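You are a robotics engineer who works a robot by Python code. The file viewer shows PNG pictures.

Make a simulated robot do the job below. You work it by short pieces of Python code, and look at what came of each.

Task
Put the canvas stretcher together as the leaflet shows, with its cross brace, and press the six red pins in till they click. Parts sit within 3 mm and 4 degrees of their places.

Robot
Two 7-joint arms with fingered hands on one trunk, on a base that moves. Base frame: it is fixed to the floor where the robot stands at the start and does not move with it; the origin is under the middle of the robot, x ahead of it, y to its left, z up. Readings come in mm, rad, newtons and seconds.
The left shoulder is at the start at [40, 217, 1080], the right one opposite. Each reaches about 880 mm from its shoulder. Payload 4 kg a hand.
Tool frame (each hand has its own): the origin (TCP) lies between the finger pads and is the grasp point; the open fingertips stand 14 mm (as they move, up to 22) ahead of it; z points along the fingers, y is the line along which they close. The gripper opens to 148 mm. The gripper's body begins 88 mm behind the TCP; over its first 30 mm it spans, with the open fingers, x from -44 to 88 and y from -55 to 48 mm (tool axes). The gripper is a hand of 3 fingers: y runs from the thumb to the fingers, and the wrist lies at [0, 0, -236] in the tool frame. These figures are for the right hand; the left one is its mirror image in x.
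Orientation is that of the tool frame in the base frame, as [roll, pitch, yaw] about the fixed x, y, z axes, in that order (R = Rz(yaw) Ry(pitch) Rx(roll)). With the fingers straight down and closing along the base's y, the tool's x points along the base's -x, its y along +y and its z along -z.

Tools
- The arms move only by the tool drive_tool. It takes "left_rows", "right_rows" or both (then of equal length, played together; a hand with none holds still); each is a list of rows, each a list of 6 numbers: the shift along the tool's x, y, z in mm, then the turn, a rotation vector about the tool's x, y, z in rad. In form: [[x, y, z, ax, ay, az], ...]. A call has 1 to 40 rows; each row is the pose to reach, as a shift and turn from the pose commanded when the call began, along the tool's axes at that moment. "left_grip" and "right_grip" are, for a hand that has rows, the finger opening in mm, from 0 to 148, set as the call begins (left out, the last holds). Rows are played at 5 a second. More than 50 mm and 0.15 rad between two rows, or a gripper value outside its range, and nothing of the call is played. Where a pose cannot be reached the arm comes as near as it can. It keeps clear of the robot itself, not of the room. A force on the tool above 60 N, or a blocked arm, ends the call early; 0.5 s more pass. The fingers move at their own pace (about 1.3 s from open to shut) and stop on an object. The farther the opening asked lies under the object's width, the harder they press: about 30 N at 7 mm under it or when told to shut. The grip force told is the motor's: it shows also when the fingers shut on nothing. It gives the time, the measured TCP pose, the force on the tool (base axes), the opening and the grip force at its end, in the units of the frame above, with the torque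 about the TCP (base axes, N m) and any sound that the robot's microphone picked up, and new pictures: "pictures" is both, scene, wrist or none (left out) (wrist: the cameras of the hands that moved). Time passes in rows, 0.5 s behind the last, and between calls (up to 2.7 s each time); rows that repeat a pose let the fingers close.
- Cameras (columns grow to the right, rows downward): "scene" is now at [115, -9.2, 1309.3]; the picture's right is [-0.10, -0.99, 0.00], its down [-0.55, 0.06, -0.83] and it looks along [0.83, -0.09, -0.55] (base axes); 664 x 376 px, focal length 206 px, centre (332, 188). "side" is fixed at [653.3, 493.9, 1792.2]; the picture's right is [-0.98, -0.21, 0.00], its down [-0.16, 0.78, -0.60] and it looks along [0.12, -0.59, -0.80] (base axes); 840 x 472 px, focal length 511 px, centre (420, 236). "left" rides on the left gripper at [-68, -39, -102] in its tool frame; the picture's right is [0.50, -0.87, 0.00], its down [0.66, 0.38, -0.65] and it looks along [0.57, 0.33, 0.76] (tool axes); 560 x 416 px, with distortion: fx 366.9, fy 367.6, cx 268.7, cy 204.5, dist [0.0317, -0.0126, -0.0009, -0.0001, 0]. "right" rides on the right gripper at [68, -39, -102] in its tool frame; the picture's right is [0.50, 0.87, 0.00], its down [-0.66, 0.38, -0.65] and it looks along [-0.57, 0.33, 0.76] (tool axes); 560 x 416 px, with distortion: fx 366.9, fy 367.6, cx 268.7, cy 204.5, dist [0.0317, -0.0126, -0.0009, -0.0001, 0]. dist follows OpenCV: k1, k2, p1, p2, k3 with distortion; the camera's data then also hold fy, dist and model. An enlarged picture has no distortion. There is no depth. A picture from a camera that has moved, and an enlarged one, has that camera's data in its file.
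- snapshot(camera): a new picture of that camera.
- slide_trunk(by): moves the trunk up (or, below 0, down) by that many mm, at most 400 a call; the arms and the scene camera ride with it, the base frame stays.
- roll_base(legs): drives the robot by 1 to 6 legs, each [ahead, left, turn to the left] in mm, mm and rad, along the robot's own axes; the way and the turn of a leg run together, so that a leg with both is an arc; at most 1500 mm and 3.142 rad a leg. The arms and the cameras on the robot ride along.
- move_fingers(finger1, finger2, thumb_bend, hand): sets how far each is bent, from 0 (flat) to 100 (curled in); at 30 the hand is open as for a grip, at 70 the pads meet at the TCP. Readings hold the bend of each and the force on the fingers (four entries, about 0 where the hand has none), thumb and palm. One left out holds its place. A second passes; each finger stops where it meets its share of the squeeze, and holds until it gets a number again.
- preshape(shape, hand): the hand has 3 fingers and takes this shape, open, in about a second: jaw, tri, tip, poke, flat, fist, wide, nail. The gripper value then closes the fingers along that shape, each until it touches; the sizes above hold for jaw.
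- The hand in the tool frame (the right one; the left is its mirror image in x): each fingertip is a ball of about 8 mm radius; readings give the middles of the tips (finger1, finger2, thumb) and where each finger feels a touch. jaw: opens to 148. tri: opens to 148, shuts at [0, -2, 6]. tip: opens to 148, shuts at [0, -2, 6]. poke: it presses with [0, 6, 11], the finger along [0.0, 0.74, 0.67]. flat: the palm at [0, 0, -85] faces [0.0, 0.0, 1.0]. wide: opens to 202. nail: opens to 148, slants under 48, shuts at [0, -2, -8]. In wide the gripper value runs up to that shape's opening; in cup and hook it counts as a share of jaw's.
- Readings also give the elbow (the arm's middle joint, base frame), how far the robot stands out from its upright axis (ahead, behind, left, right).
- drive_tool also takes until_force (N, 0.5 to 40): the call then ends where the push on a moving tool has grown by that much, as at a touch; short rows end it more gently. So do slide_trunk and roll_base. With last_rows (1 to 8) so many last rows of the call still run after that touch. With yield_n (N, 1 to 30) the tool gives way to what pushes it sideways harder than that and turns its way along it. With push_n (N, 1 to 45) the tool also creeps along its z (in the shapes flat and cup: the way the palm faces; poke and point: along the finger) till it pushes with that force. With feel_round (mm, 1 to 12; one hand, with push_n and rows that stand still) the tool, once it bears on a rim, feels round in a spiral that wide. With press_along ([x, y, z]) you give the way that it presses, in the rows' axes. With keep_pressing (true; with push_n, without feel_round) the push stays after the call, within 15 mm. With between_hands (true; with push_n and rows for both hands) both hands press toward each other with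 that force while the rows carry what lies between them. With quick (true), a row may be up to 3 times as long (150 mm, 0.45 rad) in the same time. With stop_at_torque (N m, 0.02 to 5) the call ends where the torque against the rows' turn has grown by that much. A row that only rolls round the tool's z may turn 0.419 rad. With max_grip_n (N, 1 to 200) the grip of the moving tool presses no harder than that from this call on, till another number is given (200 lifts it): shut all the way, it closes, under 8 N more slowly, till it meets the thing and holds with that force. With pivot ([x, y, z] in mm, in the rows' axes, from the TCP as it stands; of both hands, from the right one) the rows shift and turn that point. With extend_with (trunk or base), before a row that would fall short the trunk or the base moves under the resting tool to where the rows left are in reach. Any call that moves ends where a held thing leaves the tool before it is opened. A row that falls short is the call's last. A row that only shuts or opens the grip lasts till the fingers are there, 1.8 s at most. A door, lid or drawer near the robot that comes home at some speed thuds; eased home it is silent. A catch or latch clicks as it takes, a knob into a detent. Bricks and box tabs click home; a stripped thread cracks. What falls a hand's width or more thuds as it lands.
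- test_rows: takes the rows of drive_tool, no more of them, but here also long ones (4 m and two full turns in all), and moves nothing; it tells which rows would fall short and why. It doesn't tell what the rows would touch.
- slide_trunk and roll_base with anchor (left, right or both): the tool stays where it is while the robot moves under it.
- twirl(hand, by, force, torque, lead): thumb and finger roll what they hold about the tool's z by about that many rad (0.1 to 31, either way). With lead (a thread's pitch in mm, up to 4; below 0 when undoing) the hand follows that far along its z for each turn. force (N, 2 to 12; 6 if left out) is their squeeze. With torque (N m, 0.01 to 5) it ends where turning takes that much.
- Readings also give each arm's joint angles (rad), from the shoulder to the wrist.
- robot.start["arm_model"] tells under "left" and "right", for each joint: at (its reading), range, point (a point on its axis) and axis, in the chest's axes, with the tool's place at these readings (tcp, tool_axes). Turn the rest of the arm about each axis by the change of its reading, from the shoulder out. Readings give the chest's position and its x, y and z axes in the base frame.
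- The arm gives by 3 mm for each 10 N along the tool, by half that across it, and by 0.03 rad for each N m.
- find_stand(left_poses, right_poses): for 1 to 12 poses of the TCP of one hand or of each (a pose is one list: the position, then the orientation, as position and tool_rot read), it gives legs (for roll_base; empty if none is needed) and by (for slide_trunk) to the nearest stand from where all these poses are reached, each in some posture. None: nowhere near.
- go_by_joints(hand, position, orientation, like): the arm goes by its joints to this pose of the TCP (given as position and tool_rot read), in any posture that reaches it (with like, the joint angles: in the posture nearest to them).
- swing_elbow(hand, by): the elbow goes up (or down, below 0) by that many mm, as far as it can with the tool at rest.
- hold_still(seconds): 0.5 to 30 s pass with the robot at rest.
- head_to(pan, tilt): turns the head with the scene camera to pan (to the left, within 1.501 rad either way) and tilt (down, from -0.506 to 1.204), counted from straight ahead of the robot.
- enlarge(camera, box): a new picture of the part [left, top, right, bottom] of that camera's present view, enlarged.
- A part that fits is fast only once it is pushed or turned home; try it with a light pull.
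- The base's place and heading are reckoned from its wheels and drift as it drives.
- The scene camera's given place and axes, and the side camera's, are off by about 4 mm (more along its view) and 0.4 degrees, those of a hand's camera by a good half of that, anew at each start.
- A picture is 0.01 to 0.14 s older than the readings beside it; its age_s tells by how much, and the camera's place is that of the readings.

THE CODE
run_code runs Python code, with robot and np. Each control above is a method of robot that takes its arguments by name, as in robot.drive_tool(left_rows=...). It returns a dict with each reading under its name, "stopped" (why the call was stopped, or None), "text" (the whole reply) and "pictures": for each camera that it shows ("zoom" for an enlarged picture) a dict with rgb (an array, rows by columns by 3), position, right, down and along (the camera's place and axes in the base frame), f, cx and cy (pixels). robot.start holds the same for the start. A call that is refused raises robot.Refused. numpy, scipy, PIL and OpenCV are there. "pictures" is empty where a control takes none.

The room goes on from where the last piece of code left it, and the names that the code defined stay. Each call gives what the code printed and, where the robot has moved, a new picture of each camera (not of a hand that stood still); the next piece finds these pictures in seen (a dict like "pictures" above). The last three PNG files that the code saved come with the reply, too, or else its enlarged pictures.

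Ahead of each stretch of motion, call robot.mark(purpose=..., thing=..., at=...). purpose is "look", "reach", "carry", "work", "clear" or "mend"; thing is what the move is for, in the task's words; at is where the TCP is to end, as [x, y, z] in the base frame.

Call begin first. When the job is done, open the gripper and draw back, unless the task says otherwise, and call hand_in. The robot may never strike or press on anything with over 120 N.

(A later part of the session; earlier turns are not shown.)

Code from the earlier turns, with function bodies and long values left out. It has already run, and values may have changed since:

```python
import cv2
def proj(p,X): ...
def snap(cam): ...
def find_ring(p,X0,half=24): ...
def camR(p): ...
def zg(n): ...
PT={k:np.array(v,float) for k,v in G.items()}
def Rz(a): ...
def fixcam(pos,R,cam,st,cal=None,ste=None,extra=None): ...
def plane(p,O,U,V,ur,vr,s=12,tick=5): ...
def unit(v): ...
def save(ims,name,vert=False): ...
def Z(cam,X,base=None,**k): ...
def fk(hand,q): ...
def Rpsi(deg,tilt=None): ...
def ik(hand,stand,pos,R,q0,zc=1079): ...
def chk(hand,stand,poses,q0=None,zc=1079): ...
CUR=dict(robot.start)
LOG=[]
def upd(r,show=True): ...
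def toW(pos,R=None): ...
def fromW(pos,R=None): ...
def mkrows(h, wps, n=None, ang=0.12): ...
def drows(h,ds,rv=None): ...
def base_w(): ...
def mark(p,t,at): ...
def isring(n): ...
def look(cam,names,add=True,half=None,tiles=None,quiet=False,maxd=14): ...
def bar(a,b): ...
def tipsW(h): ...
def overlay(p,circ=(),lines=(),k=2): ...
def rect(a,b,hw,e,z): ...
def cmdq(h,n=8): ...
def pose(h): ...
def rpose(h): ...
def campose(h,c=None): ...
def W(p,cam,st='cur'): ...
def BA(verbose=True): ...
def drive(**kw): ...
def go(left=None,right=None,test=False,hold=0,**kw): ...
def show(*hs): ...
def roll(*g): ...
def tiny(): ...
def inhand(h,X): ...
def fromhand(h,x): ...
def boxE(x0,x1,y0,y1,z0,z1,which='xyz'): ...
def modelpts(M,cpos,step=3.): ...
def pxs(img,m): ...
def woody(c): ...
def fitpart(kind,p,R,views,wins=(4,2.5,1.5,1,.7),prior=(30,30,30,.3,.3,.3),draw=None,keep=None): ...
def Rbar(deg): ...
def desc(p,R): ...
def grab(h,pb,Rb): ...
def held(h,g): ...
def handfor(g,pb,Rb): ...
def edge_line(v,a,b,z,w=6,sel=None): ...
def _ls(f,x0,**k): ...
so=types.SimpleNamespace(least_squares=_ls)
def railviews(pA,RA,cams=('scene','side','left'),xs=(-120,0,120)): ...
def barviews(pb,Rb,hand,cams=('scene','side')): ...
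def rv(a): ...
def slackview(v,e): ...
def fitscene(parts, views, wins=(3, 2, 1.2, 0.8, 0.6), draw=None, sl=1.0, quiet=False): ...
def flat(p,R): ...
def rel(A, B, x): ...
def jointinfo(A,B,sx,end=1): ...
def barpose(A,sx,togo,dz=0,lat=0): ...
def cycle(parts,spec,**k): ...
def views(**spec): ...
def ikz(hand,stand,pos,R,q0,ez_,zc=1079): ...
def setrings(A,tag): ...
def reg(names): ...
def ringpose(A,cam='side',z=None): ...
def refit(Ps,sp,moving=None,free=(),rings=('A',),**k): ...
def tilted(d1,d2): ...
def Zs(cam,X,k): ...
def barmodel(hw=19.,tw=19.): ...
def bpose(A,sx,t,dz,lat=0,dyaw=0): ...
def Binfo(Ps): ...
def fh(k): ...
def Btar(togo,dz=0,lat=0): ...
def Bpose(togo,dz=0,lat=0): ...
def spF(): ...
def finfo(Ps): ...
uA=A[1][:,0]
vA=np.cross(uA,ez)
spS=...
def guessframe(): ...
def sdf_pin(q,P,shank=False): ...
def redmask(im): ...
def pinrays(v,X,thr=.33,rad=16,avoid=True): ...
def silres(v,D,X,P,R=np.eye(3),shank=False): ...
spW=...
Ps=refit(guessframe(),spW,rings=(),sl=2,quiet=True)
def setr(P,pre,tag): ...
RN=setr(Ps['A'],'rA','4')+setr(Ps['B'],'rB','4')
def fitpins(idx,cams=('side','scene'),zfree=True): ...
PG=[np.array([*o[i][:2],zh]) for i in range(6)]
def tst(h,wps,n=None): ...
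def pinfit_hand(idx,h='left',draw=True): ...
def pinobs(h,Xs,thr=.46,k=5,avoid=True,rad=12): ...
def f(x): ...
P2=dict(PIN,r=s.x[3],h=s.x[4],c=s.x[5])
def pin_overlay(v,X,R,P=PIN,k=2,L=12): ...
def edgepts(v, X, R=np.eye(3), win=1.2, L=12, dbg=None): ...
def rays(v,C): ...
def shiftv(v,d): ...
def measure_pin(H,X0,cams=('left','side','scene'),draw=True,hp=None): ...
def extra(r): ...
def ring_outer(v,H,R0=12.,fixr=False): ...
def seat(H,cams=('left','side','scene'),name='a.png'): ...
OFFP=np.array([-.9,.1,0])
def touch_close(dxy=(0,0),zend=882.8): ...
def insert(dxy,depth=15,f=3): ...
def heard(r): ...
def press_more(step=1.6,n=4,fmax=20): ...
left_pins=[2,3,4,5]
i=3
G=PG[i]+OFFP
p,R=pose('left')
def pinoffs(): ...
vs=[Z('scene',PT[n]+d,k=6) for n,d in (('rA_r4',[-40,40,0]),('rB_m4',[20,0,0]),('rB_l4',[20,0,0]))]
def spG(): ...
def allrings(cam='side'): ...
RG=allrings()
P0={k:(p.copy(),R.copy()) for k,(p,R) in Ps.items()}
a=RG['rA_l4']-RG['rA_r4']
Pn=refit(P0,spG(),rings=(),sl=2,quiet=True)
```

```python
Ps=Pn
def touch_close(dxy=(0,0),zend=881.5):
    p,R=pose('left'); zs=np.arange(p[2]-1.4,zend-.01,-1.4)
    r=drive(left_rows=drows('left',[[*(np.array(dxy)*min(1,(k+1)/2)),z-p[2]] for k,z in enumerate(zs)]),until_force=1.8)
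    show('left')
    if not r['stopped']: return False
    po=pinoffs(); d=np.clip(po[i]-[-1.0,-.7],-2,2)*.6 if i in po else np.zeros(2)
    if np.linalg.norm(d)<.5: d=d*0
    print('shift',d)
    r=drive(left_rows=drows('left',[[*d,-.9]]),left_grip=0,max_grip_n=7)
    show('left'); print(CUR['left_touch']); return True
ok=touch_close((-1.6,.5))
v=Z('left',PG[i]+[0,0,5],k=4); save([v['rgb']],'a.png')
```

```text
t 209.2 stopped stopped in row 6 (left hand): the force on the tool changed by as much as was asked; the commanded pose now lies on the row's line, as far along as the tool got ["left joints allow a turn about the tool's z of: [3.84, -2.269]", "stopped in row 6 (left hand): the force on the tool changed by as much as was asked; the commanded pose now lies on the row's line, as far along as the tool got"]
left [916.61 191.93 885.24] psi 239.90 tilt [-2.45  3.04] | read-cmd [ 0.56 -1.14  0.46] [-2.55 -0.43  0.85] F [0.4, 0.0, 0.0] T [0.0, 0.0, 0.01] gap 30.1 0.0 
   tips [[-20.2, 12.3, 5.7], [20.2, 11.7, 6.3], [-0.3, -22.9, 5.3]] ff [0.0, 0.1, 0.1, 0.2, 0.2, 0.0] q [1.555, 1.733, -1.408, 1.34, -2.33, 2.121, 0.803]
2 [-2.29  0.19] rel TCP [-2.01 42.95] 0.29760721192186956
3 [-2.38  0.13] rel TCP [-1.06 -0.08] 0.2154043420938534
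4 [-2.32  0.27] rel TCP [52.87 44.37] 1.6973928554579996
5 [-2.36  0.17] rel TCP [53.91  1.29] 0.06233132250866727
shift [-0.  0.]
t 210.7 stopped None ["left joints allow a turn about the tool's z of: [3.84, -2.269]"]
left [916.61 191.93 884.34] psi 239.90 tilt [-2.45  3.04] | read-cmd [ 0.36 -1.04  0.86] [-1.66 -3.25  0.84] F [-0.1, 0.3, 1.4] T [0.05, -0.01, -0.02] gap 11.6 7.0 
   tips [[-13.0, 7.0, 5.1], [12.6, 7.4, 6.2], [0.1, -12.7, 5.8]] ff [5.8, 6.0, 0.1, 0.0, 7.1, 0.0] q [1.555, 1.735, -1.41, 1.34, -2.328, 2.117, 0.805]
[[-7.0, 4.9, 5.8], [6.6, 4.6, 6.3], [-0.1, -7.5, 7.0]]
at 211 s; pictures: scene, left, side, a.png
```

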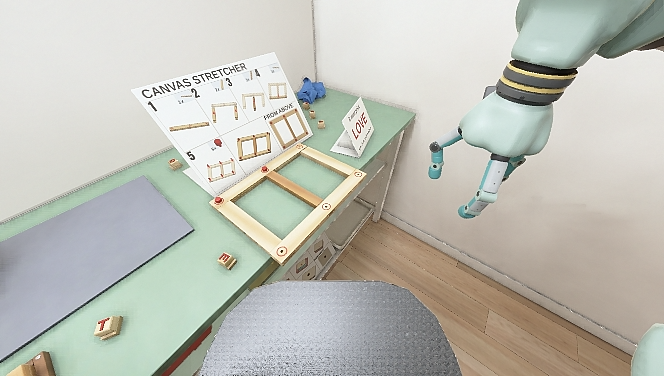

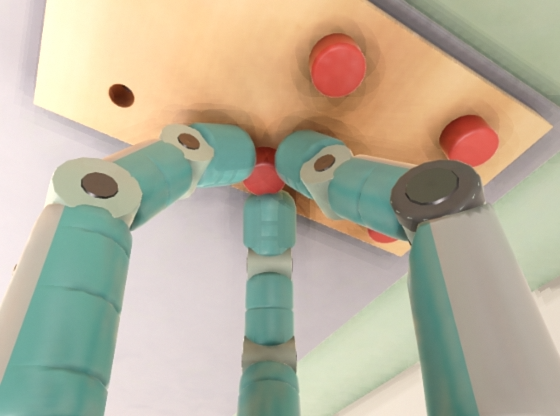

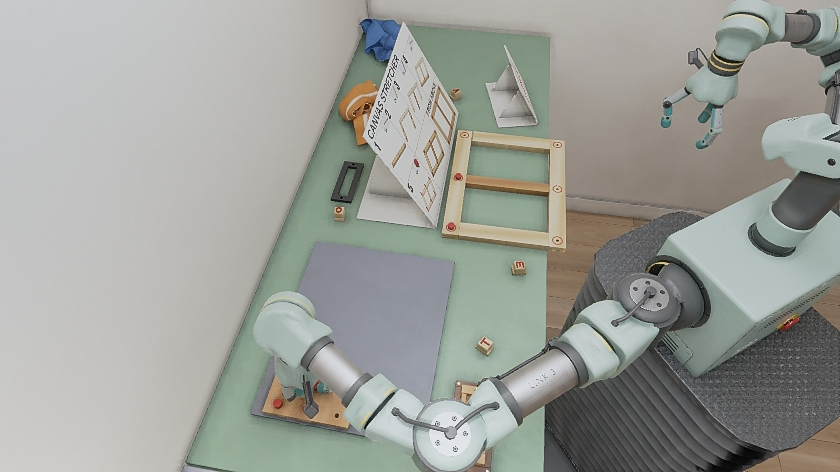

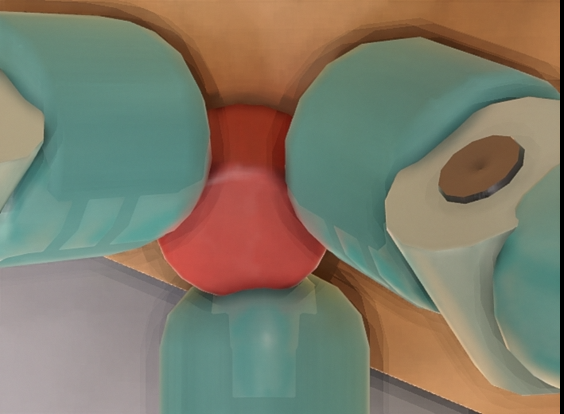

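```python
r=drive(left_rows=drows('left',[[0,0,-1.8]]*2),left_grip=0,max_grip_n=4)
show('left'); print(CUR['left_touch'],CUR.get('left_mean force'))
v=Z('left',PG[i]+[0,0,5],k=4); save([v['rgb']],'a.png')
```

```text
t 211.7 stopped None ["left joints allow a turn about the tool's z of: [3.84, -2.269]"]
left [916.61 191.93 882.54] psi 239.90 tilt [-2.45  3.04] | read-cmd [-0.37  0.44  1.56] [-2.17 -4.12 -0.16] F [1.4, 0.1, 4.4] T [-0.05, -0.05, -0.02] gap 11.9 4.4 
   tips [[-13.0, 7.0, 5.1], [12.6, 7.4, 6.2], [0.1, -12.7, 5.8]] ff [4.3, 5.8, 0.1, 0.0, 6.9, 0.0] q [1.555, 1.737, -1.412, 1.342, -2.325, 2.112, 0.806]
[[-6.4, 4.9, 5.7], [8.4, 5.5, 7.1], [0.3, -8.1, 7.6]] [0.22, -0.18, 0.36]
at 212 s; pictures: scene, side, a.png
```

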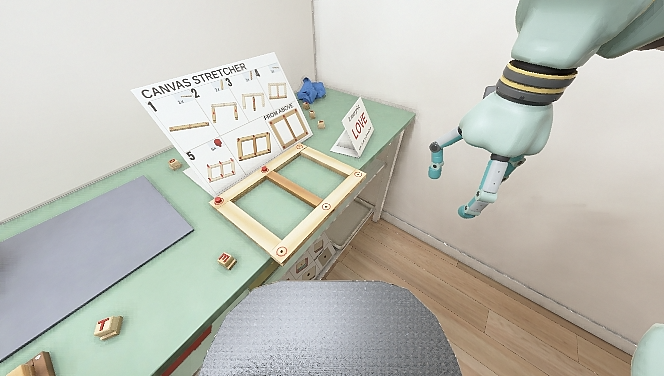

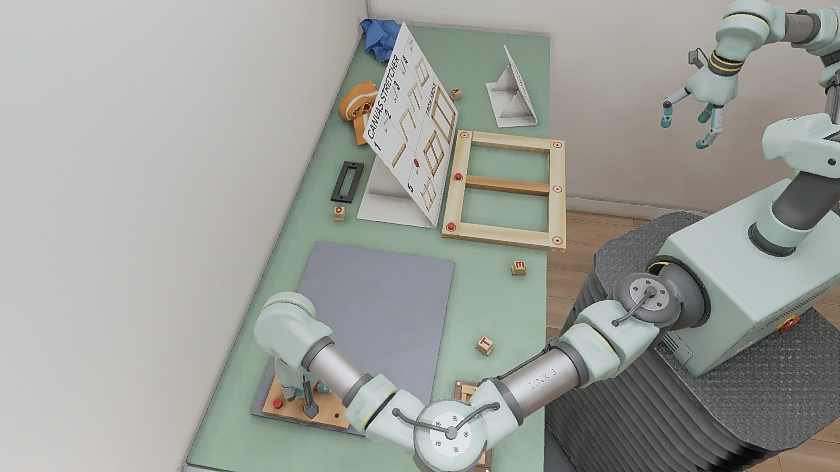

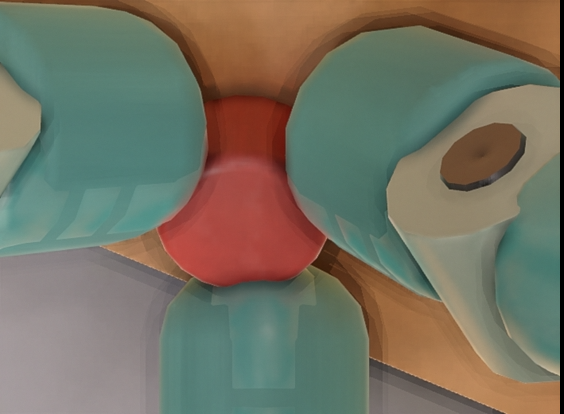

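```python
H=RG['rB_l4']; p,R=pose('left')
mark('carry','red pin',H+[0,0,15])
T=H+[.3,1.2,0]
wp=[(p+[0,0,19],None,7),(p+[-5,-7,41],Rpsi(240),18),((820,60,942),Rpsi(238),42),((660,-115,944),Rpsi(230),45),(T+[14,12,56],Rpsi(225),36),(T+[0,0,39],Rpsi(225),12),(T+[0,0,31.5],Rpsi(225),6)]
t=go(left=wp,test=True)
if t['text'].startswith('every row'):
    r=go(left=wp,left_grip=0,max_grip_n=5)
    show('left'); print(CUR['left_touch'],CUR['left_elbow'])
    X1,VV=measure_pin(H,H+[0,0,17])
    v=Z('left',H,k=5); save([v['rgb']],'b.png')
```

```text
25 rows every row is in reach
left fingertips at the last pose, as now bent (base frame): [[489.0, -244.0, 896.0], [507.0, -263.0, 895.0], [511.0, -240.0, 895.0]]
t 217.8 stopped None ["left joints allow a turn about the tool's z of: [5.934, -0.698]"]
left [ 493.9  -244.02  900.25] psi 225.00 tilt [ 0. -0.] | read-cmd [ 0.88 -0.32  1.25] [-3.25  3.24  1.93] F [0.6, 0.4, 0.7] T [-0.02, 0.01, 0.0] gap 12.5 5.2 
   tips [[-13.0, 7.0, 5.1], [13.0, 6.6, 4.8], [0.1, -12.7, 5.8]] ff [4.1, 5.0, 0.0, 0.1, 3.6, 0.0] q [1.463, 0.527, -1.192, 2.396, -2.278, 2.358, 2.663]
[[-7.0, 5.4, 5.0], [8.2, 4.8, 4.4], [-0.3, -5.6, 6.0]] [737.3, -120.5, 1055.5]
left ring (array([ 491.93, -245.27,  868.75]), np.float64(10.62217181528315), np.float64(0.014444419802643438), 44) hole (array([ 491.99, -245.  ,  868.75]), np.float64(3.469570995891757), np.float64(0.02752664558784046), 72)
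side ring (array([ 493.6 , -245.24,  868.75]), np.float64(10.651720754510196), np.float64(0.012586792526219526), 61) hole None
scene ring None hole None
('left', 'side') [41, 38] [-0.2   0.2  18.71] 0.18069396298786286
('left', 'side') [41, 38] [-0.2   0.2  18.71] 0.18069396298786286
at 218 s; pictures: scene, left, side, a.png, b.png
```

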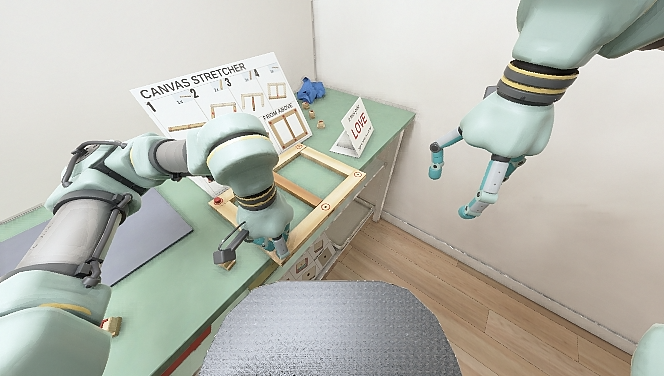

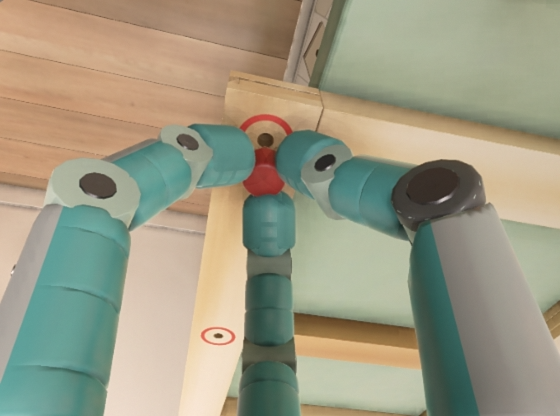

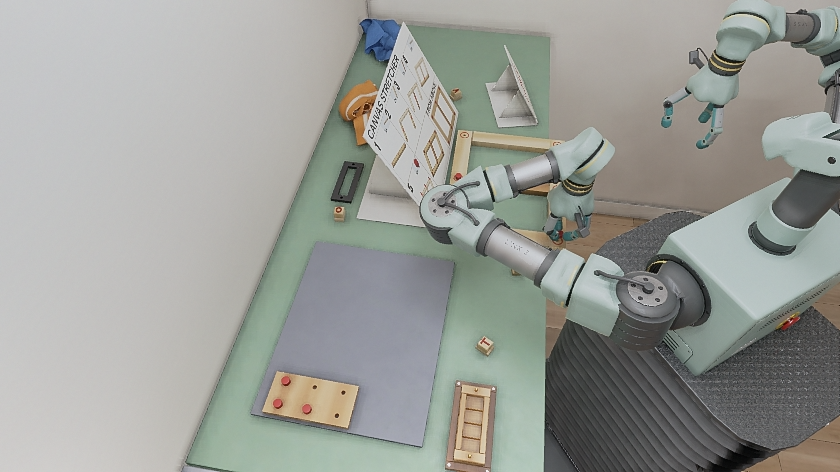

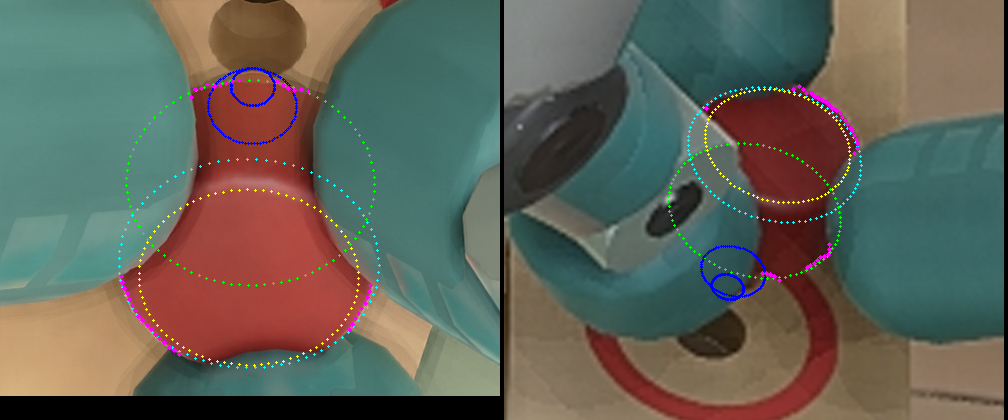

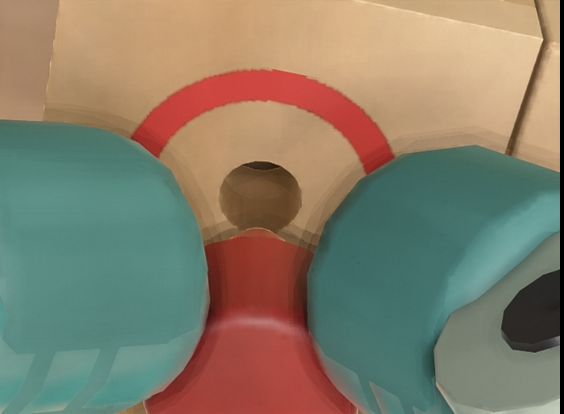

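```python
zs=[2,4,5.5,7,8.4,9.8,11.2,12.6,14,15.3,16.6,17.8]
r=drive(left_rows=drows('left',[[.1,.2,-z] for z in zs]),until_force=3)
show('left'); print(CUR['left_touch'])
R2=allrings(); print({n:R2[n]-RG[n] for n in R2})
v=Z('left',H+[0,0,4],k=4); v3=Z('side',H,k=6); save([v['rgb'],v3['rgb']],'a.png')
```

```text
t 220.2 stopped stopped in row 10 (left hand): the force on the tool changed by as much as was asked; the commanded pose now lies on the row's line, as far along as the tool got ["left joints allow a turn about the tool's z of: [5.934, -0.698]", "stopped in row 10 (left hand): the force on the tool changed by as much as was asked; the commanded pose now lies on the row's line, as far along as the tool got"]
left [ 493.86 -243.64  889.69] psi 224.95 tilt [ 3.28 -1.95] | read-cmd [ 0.29  0.69 -0.19] [0.11 7.95 2.83] F [0.8, -0.6, 0.1] T [-0.01, 0.0, 0.03] gap 12.6 5.2 
   tips [[-13.0, 7.0, 5.1], [13.0, 6.6, 4.8], [0.1, -12.7, 5.8]] ff [4.0, 4.6, 0.0, 0.0, 4.0, 0.0] q [1.438, 0.532, -1.213, 2.405, -2.304, 2.342, 2.669]
[[-7.2, 4.1, 4.9], [8.5, 5.3, 4.8], [-0.2, -6.6, 4.7]]
{'rA_m4': array([-0., -0.,  0.]), 'rA_r4': array([-0.,  0.,  0.]), 'rB_l4': array([-0.12,  0.37,  0.  ]), 'rB_r4': array([-0.03,  0.05,  0.  ])}
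at 220 s; pictures: scene, left, side, a.png
```

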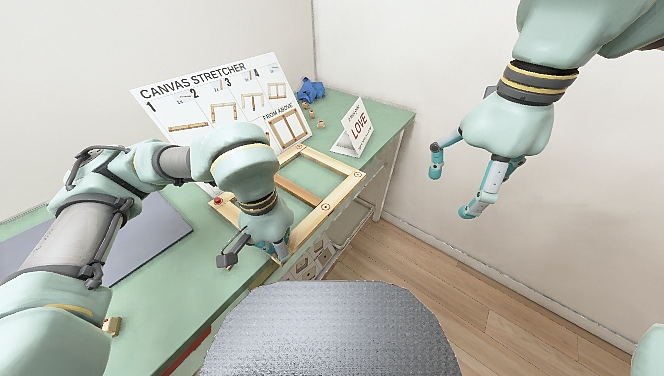

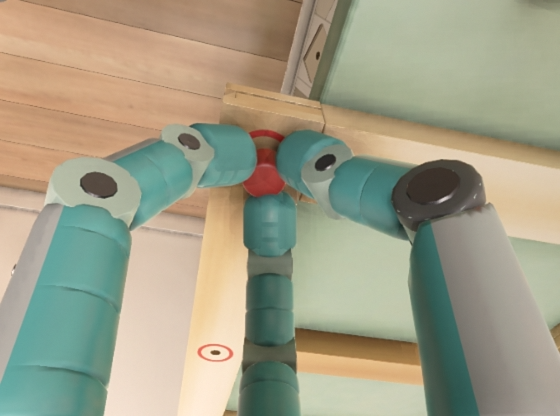

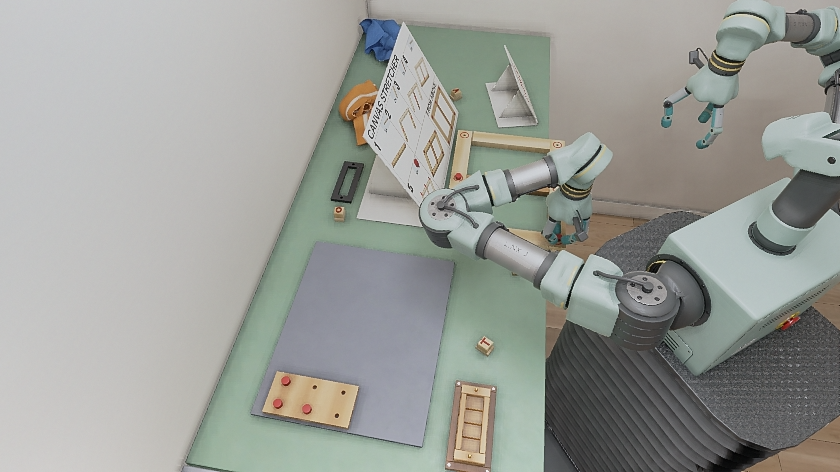

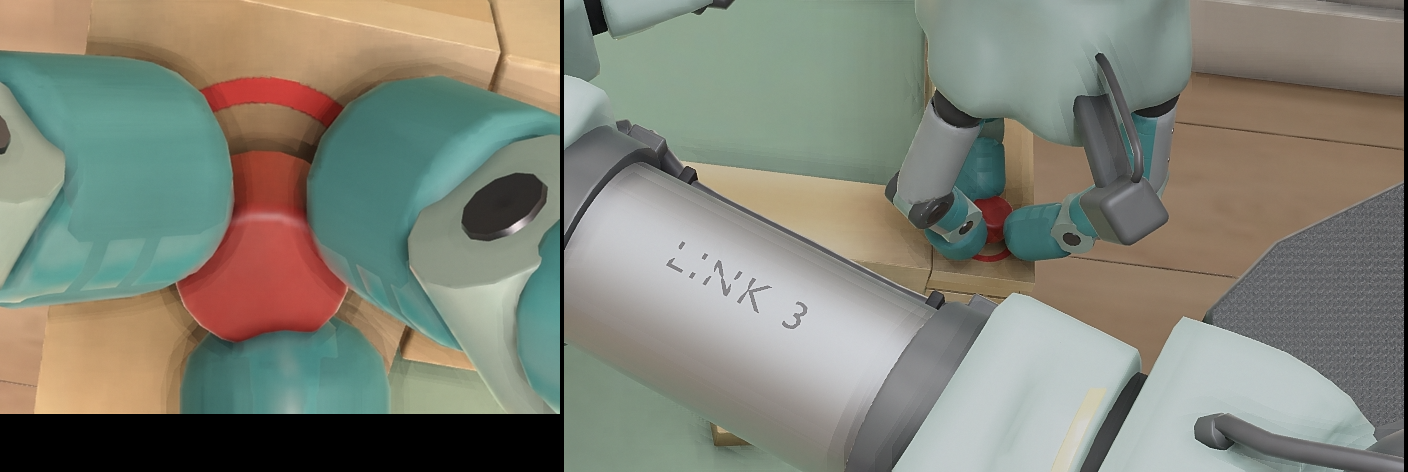

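```python
def blobpos(cam,X,rad=30):
    v=Z(cam,X+[0,0,8],k=6); m=redmask(v['rgb'])>.4; u=proj(v,X+[0,0,6]); sc=v['f']/((X-v['position'])@v['along'])
    yy,xx=np.nonzero(m); ok=np.hypot(xx-u[0],yy-u[1])<rad*sc
    if ok.sum()<30: return None
    c=np.array([xx[ok].mean(),yy[ok].mean()])+.5; J=(proj(v,X+[0,0,7])-u); return (c-u)@J/(J@J),ok.sum()
def rises(names=(('scene','rA_l4'),('side','rA_m4'),('side','rA_r4'))):
    return np.array([(blobpos(c,RG[n]) or (np.nan,))[0] for c,n in names])
z0=rises(); print(z0)
mark('work','red pin',H+[0,0,15])
r=drive(left_rows=drows('left',[[0,0,-z] for z in (2,4.5,7,8.8)]),left_grip=0,max_grip_n=14)
print(pose('left')[0],rpose('left')[0][2],CUR['left_ft_force'],CUR['left_finger_gap'],heard(r),'rise',rises()-z0)
for k in range(5):
    if heard(r) or r['stopped'] or CUR['left_ft_force'][2]>17 or np.nanmax(rises()-z0)>5: break
    r=drive(left_rows=drows('left',[[0,0,-1.6]]))
    print(pose('left')[0],rpose('left')[0][2],CUR['left_ft_force'],CUR['left_finger_gap'],heard(r),'rise',rises()-z0)
v=Z('left',H+[0,0,4],k=4); v3=Z('scene',RG['rA_l4'],k=6); save([v['rgb'],v3['rgb']],'a.png')
```

```text
[-2.74 -3.53 -6.16]
t 221.3 stopped None ["left joints allow a turn about the tool's z of: [5.934, -0.698]"]
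[ 493.86 -243.64  880.89] 886.0 [0.4, 1.3, 9.2] 12.1 [] rise [ 0.12 -0.01  0.  ]
t 221.9 stopped None ["left joints allow a turn about the tool's z of: [5.934, -0.698]"]
[ 493.86 -243.64  879.29] 882.1 [0.7, 0.0, 12.4] 12.4 [] rise [0.01 0.   0.  ]
t 222.4 stopped None ["left joints allow a turn about the tool's z of: [5.934, -0.698]"]
[ 493.86 -243.64  877.69] 881.4 [0.9, 1.6, 12.1] 12.4 [] rise [-0.05  0.01  0.04]
t 223.0 stopped None ["left joints allow a turn about the tool's z of: [6.109, -0.698]"]
[ 493.86 -243.64  876.09] 881.1 [1.9, 2.1, 16.5] 12.4 [] rise [1.35 1.42 0.41]
t 223.4 stopped None ["left joints allow a turn about the tool's z of: [6.109, -0.698]"]
[ 493.86 -243.64  874.49] 880.9 [1.5, 2.1, 16.8] 12.5 [] rise [2.39 1.58 0.42]
t 223.8 stopped None ["left joints allow a turn about the tool's z of: [6.109, -0.698]"]
[ 493.86 -243.64  872.89] 881.0 [3.2, 2.4, 19.9] 12.7 [] rise [2.85 1.59 0.42]
at 224 s; pictures: scene, left, side, a.png
```

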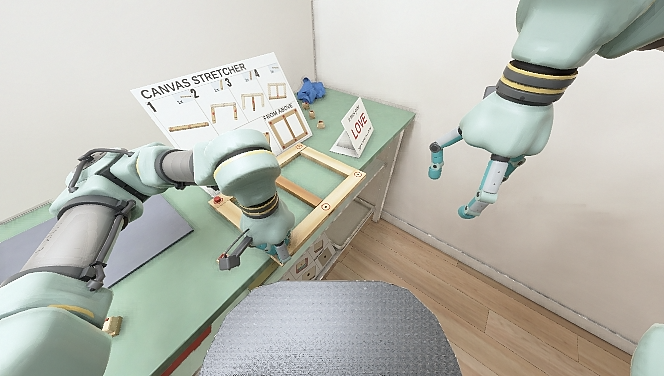

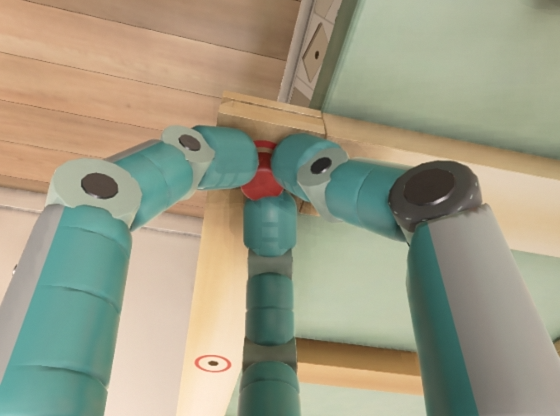

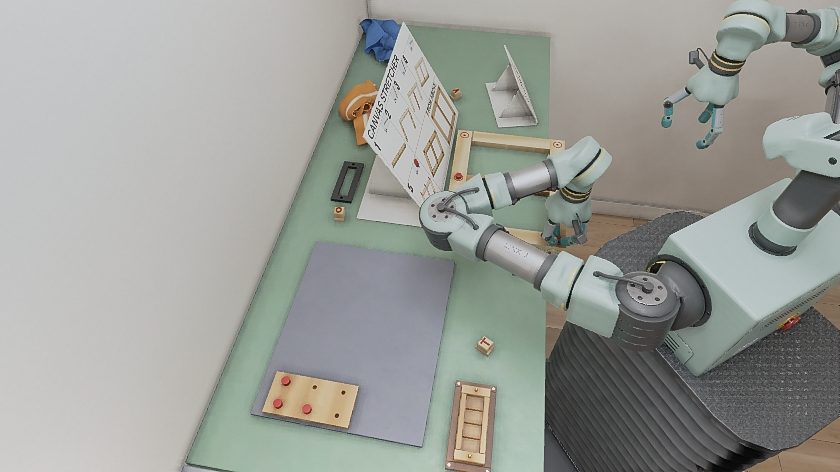

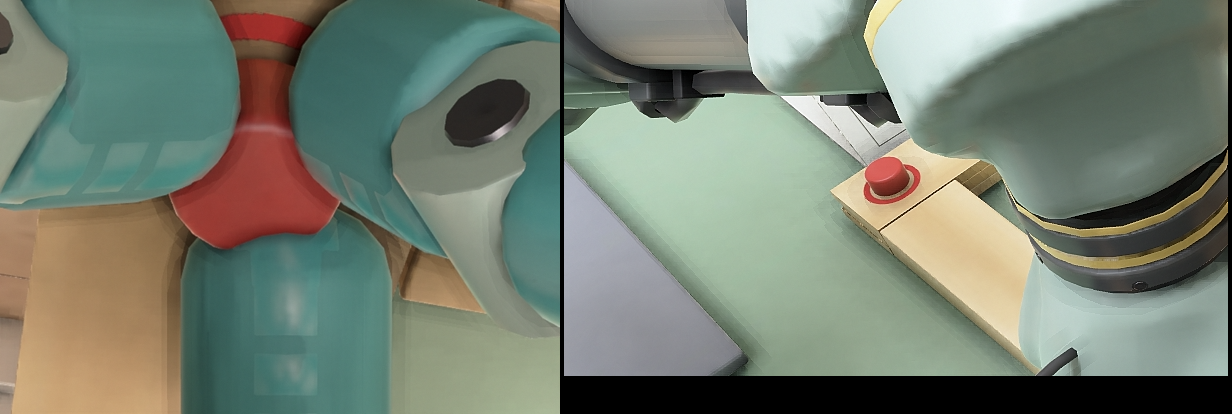

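```python
for l in LOG[-7:]: print([x for x in l['text'].split('\n') if 'heard' in x or 'touch' in x or 'forces' in x])
v=Z('left',H+[0,0,2],k=6); v3=Z('side',H,k=6); u=proj(v3,H+[0,0,4]).astype(int)
save([cv2.resize(v['rgb'],None,fx=2,fy=2,interpolation=cv2.INTER_CUBIC),cv2.resize(v3['rgb'][u[1]-90:u[1]+90,u[0]-100:u[0]+100],None,fx=4,fy=4,interpolation=cv2.INTER_CUBIC)],'a.png')
```

```text
['left_finger forces: [4.0, 4.6, 0.0, 0.0, 4.0, 0.0]', 'left_touch: [[-7.2, 4.1, 4.9], [8.5, 5.3, 4.8], [-0.2, -6.6, 4.7]]', 'right_finger forces: [0.1, 0.0, 0.0, 0.1, 0.2, 0.0]']
['left_finger forces: [13.2, 12.7, 0.0, 0.0, 12.9, 0.0]', 'left_touch: [[-6.7, 5.0, 5.5], [7.8, 5.3, 4.9], [0.2, -4.6, 4.7]]', 'right_finger forces: [0.0, 0.0, 0.1, 0.0, 0.0, 0.0]']
['left_finger forces: [13.7, 13.7, 0.0, 0.0, 13.2, 0.0]', 'left_touch: [[-7.2, 5.1, 4.2], [8.8, 5.0, 5.1], [0.1, -5.0, 5.1]]', 'right_finger forces: [0.0, 0.1, 0.1, 0.0, 0.1, 0.0]']
['left_finger forces: [13.8, 13.1, 0.1, 0.0, 16.0, 0.0]', 'left_touch: [[-7.8, 4.5, 4.3], [7.7, 5.5, 4.9], [-0.2, -6.1, 6.9]]', 'right_finger forces: [0.0, 0.0, 0.0, 0.0, 0.1, 0.0]']
['left_finger forces: [14.3, 13.4, 0.0, 0.0, 21.4, 0.0]', 'left_touch: [[-7.4, 5.1, 4.0], [8.2, 6.2, 5.1], [0.5, -6.5, 7.9]]', 'right_finger forces: [0.1, 0.0, 0.0, 0.0, 0.0, 0.1]']
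['left_finger forces: [14.3, 13.5, 0.0, 0.1, 21.6, 0.1]', 'left_touch: [[-7.2, 4.9, 3.6], [7.6, 5.6, 5.1], [1.5, -7.1, 8.0]]', 'right_finger forces: [0.0, 0.0, 0.0, 0.1, 0.1, 0.0]']
['left_finger forces: [14.5, 13.7, 0.1, 0.0, 24.3, 0.1]', 'left_touch: [[-7.1, 5.1, 3.9], [8.6, 5.2, 5.2], [0.9, -7.3, 9.0]]', 'right_finger forces: [0.0, 0.0, 0.1, 0.0, 0.0, 0.1]']
at 224 s; pictures: a.png
```

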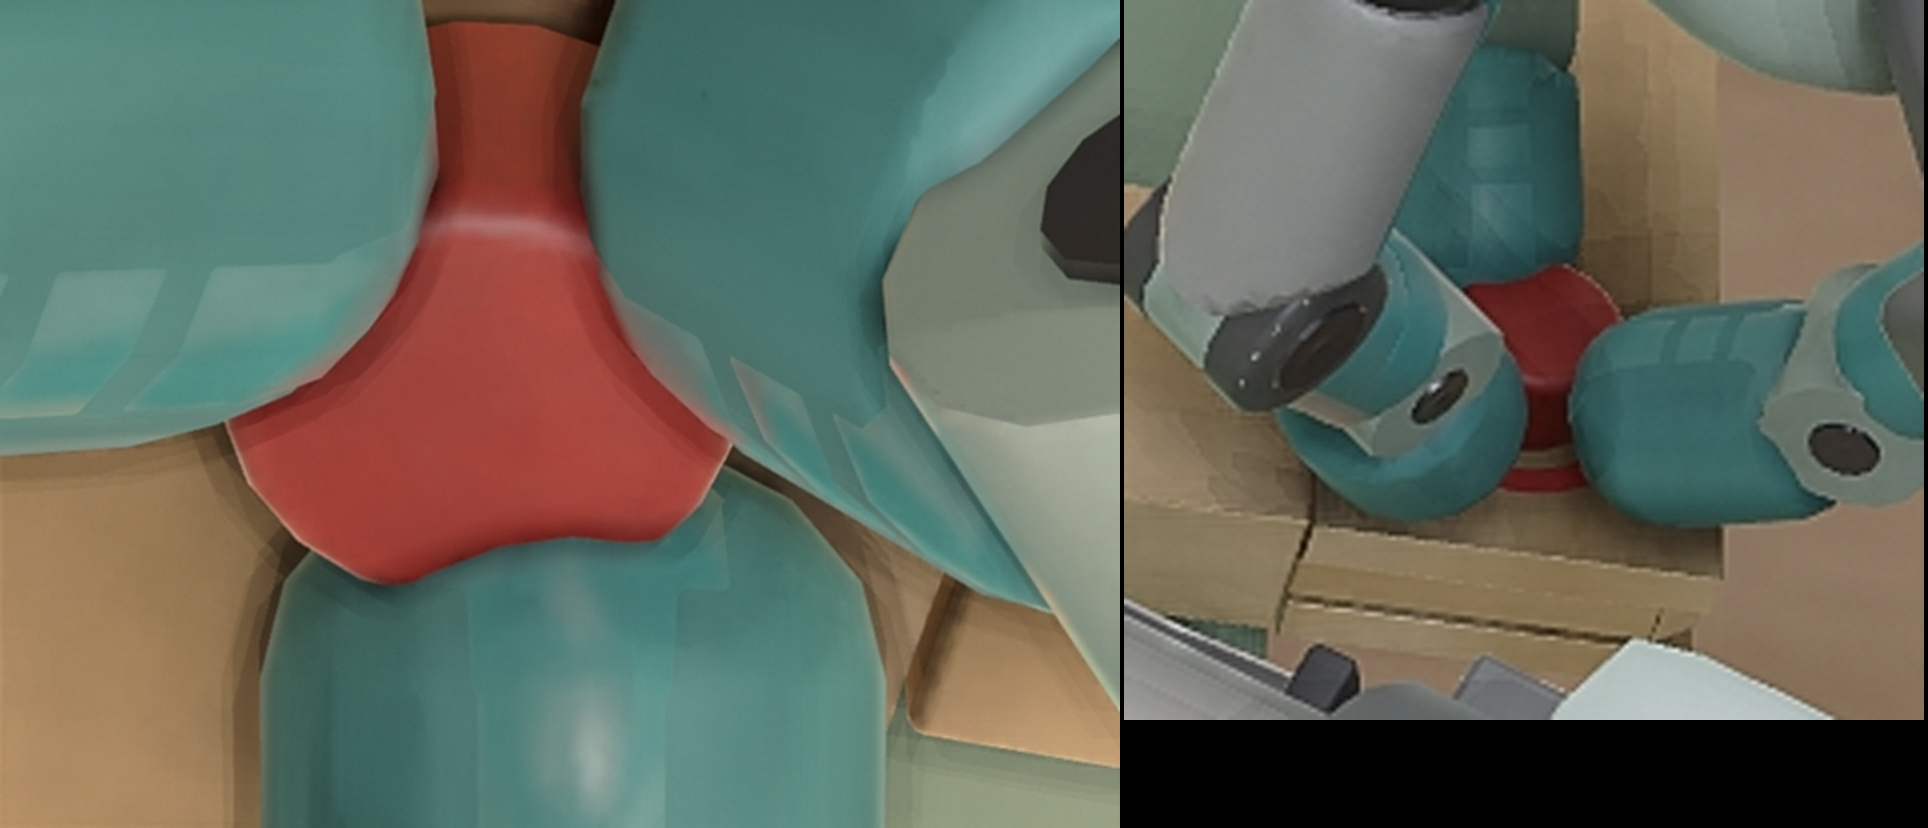

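```python
HEARD=[]
def _lis(r):
    for l in r.get('text','').split('\n'):
        if 'heard' in l: HEARD.append(l); print('!! between calls:',l)
    return r
def snap(cam): return _lis(robot.snapshot(camera=cam))['pictures'][cam]
def zoom(cam,box): return _lis(robot.enlarge(camera=cam,box=box))['pictures']['zoom']
mark('clear','red pin',H+[0,0,40])
r=drive(left_rows=drows('left',[[0,0,z] for z in (2,4.3,6.6,8)]))
print(pose('left')[0],rpose('left')[0][2],CUR['left_ft_force'],CUR['left_finger_gap'],heard(r),'rise',rises()-z0)
r=drive(left_rows=drows('left',[[0,0,z] for z in (1,4,10,17,22)]),left_grip=20)
print(pose('left')[0],rpose('left')[0][2],CUR['left_ft_force'],CUR['left_finger_gap'],heard(r),'rise',rises()-z0)
_=seat(H,cams=('left','side'))
R2=allrings(); print({n:R2[n]-RG[n] for n in R2})
```

```text
t 224.7 stopped None ["left joints allow a turn about the tool's z of: [5.934, -0.698]"]
[ 493.86 -243.64  880.89] 883.2 [-1.2, 1.0, 3.4] 12.2 [] rise [-0.17 -0.03  0.  ]
t 226.2 stopped None ["left joints allow a turn about the tool's z of: [5.934, -0.698]"]
[ 493.86 -243.64  902.89] 901.7 [0.5, 0.5, 0.8] 19.7 [] rise [-0.23  1.49 -0.02]
left ring [-2.04 -1.07  0.  ] r 12.11 e 0.04 n 49 head above rail 0.83 80
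side ring [-0.44 -0.2   0.  ] r 11.95 e 0.06 n 48 head above rail 0.48 72
{'rA_m4': array([-0.02,  0.05,  0.  ]), 'rA_r4': array([-0.01,  0.05,  0.  ]), 'rB_l4': array([-0.46, -0.09,  0.  ]), 'rB_r4': array([-0.04, -0.06,  0.  ])}
at 226 s; pictures: scene, left, side, a.png
```

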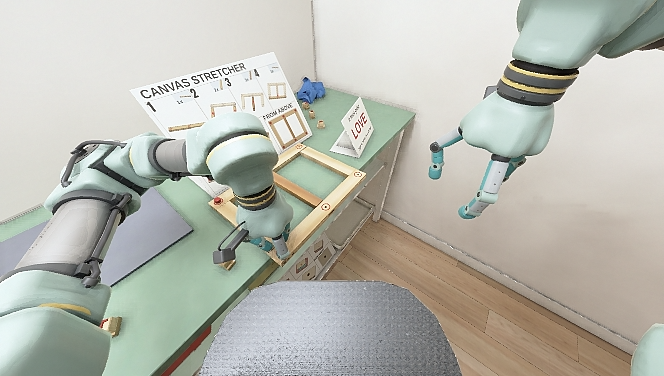

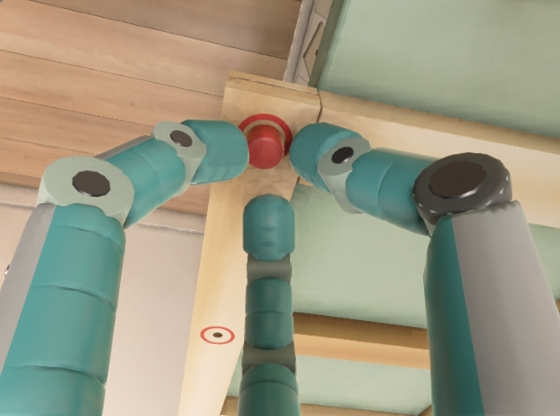

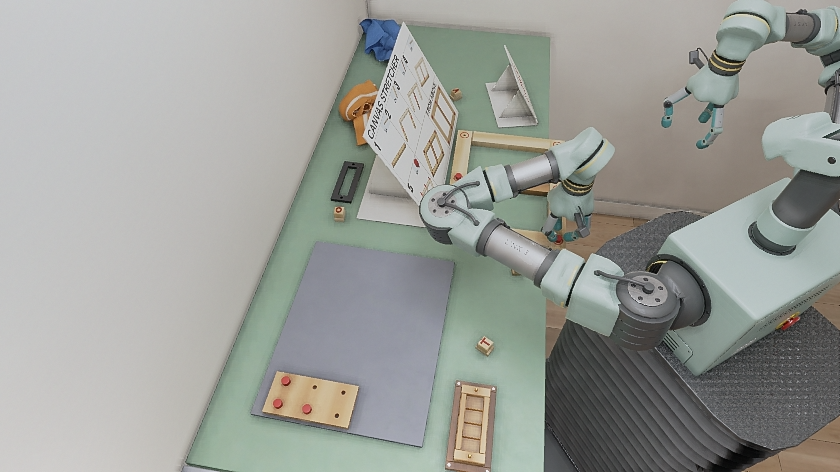

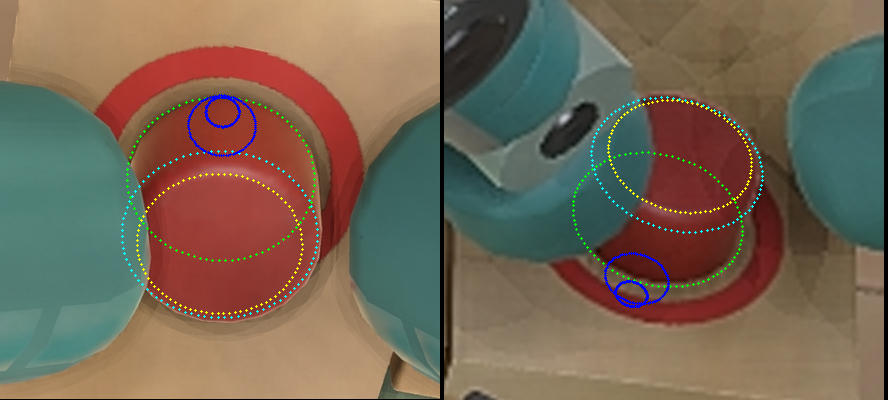

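```python
mark('work','red pin',H+[0,0,24])
r=drive(left_rows=drows('left',[[0,0,-z] for z in (.5,3.5,7,9.5,11.5,13.5,15)]),left_grip=0,max_grip_n=20)
print(pose('left')[0],rpose('left')[0][2],CUR['left_ft_force'],CUR['left_finger_gap'],CUR['left_finger forces'],CUR['left_touch'],heard(r),'rise',rises()-z0)
for k in range(4):
    if heard(r) or HEARD or r['stopped'] or CUR['left_ft_force'][2]>14.5 or (rises()-z0)[0]>3: break
    r=drive(left_rows=drows('left',[[0,0,-1.5]]))
    print(pose('left')[0],rpose('left')[0][2],CUR['left_ft_force'],CUR['left_finger_gap'],heard(r),'rise',rises()-z0)
v=Z('left',H+[0,0,4],k=4); v3=Z('side',H,k=6); save([v['rgb'],v3['rgb']],'a.png')
```

```text
t 228.6 stopped None ["left joints allow a turn about the tool's z of: [5.934, -0.698]", 'heard: snap']
[ 493.86 -243.64  887.89] 891.9 [1.0, -0.5, 10.3] 0.2 [0.0, 0.0, 0.0, 0.0, 0.1, 0.0] [[-7.6, 4.8, 5.4], [8.3, 6.6, 5.0], [-0.1, -4.7, 4.3]] ['heard: snap'] rise [-0.21 -0.01  0.  ]
at 229 s; pictures: scene, left, side, a.png
```

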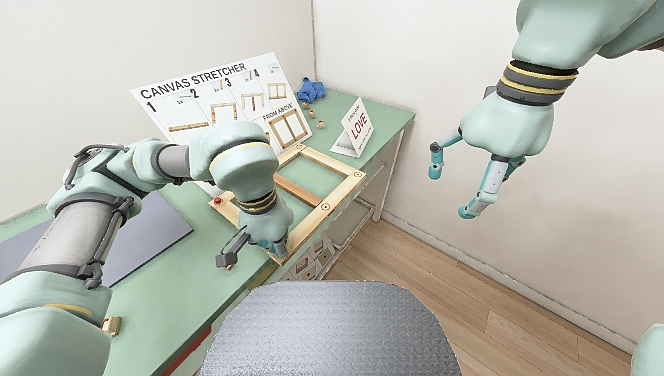

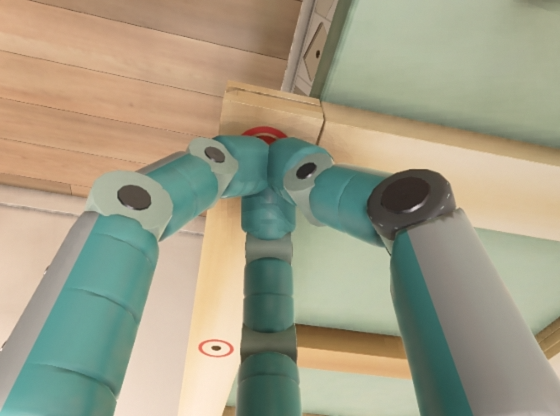

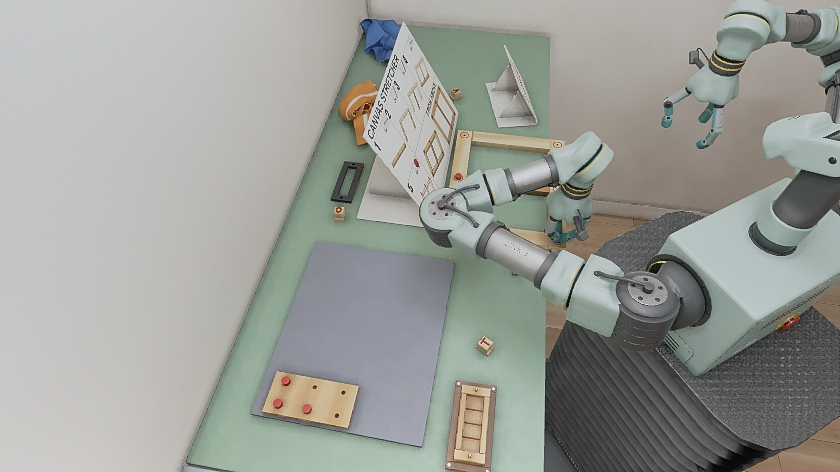

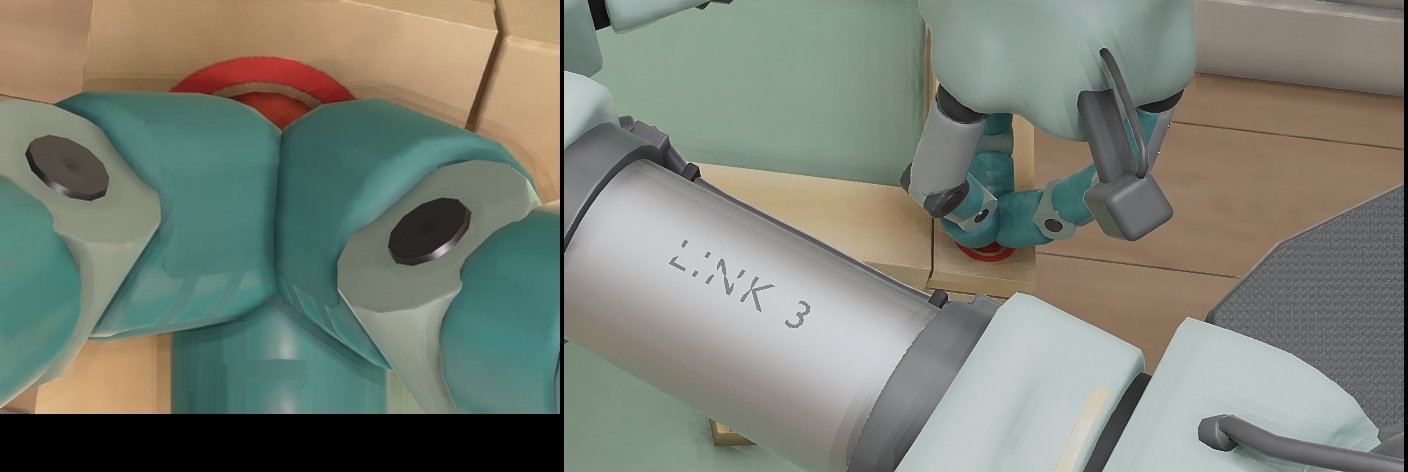

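```python
Hm=RG['rA_m4']; p,R=pose('left'); T=Hm+[.7,1.0,0]
mark('mend','back rail A',T+[0,0,15.5])
r=go(left=[(p+[0,0,10],None,7),(p+[14,-8,27],None,18),((p+T)/2*[1,1,0]+[0,0,922],Rpsi(233),42),(T+[-12,7,46],Rpsi(240),30),(T+[0,0,31],Rpsi(240),12),(T+[0,0,16.2],Rpsi(240),7)],left_grip=28)
show('left')
R2=allrings(); print({n:R2[n]-RG[n] for n in R2})
_=seat(H,cams=('side','scene'))
v=Z('left',Hm+[0,0,4],k=5); rr=ring_outer(v,Hm); print(rr, rr[0]-pose('left')[0] if rr else None); save([v['rgb']],'b.png')
```

```text
t 232.2 stopped None ["left joints allow a turn about the tool's z of: [5.061, -1.222]"]
left [ 744.81 -390.52  885.13] psi 240.00 tilt [-0.  0.] | read-cmd [ 0.36  0.64 -0.53] [-0.75  3.89  2.13] F [-0.4, 0.5, 0.1] T [-0.01, 0.0, -0.03] gap 27.0 0.1 
   tips [[-18.5, 10.7, 5.3], [18.5, 11.0, 5.1], [0.8, -21.6, 6.6]] ff [0.0, 0.0, 0.1, 0.0, 0.1, 0.0] q [1.581, 0.546, -1.436, 1.297, -2.321, 2.11, 1.958]
{'rB_l4': array([-0.38, -0.1 ,  0.  ]), 'rB_m4': array([-0.24, -0.04,  0.  ]), 'rB_r4': array([-0.13, -0.03,  0.  ])}
side ring [-0.37 -0.09  0.  ] r 11.87 e 0.08 n 69 head above rail -0.81 124
scene ring [-0.19 -0.08  0.  ] r 11.92 e 0.06 n 70 head above rail -0.49 109
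(array([ 742.57, -393.29,  868.93]), np.float64(12.03652785779345), np.float64(0.0362395068656224), 52) [ -2.25  -2.78 -16.2 ]
at 232 s; pictures: scene, left, side, a.png, b.png
```

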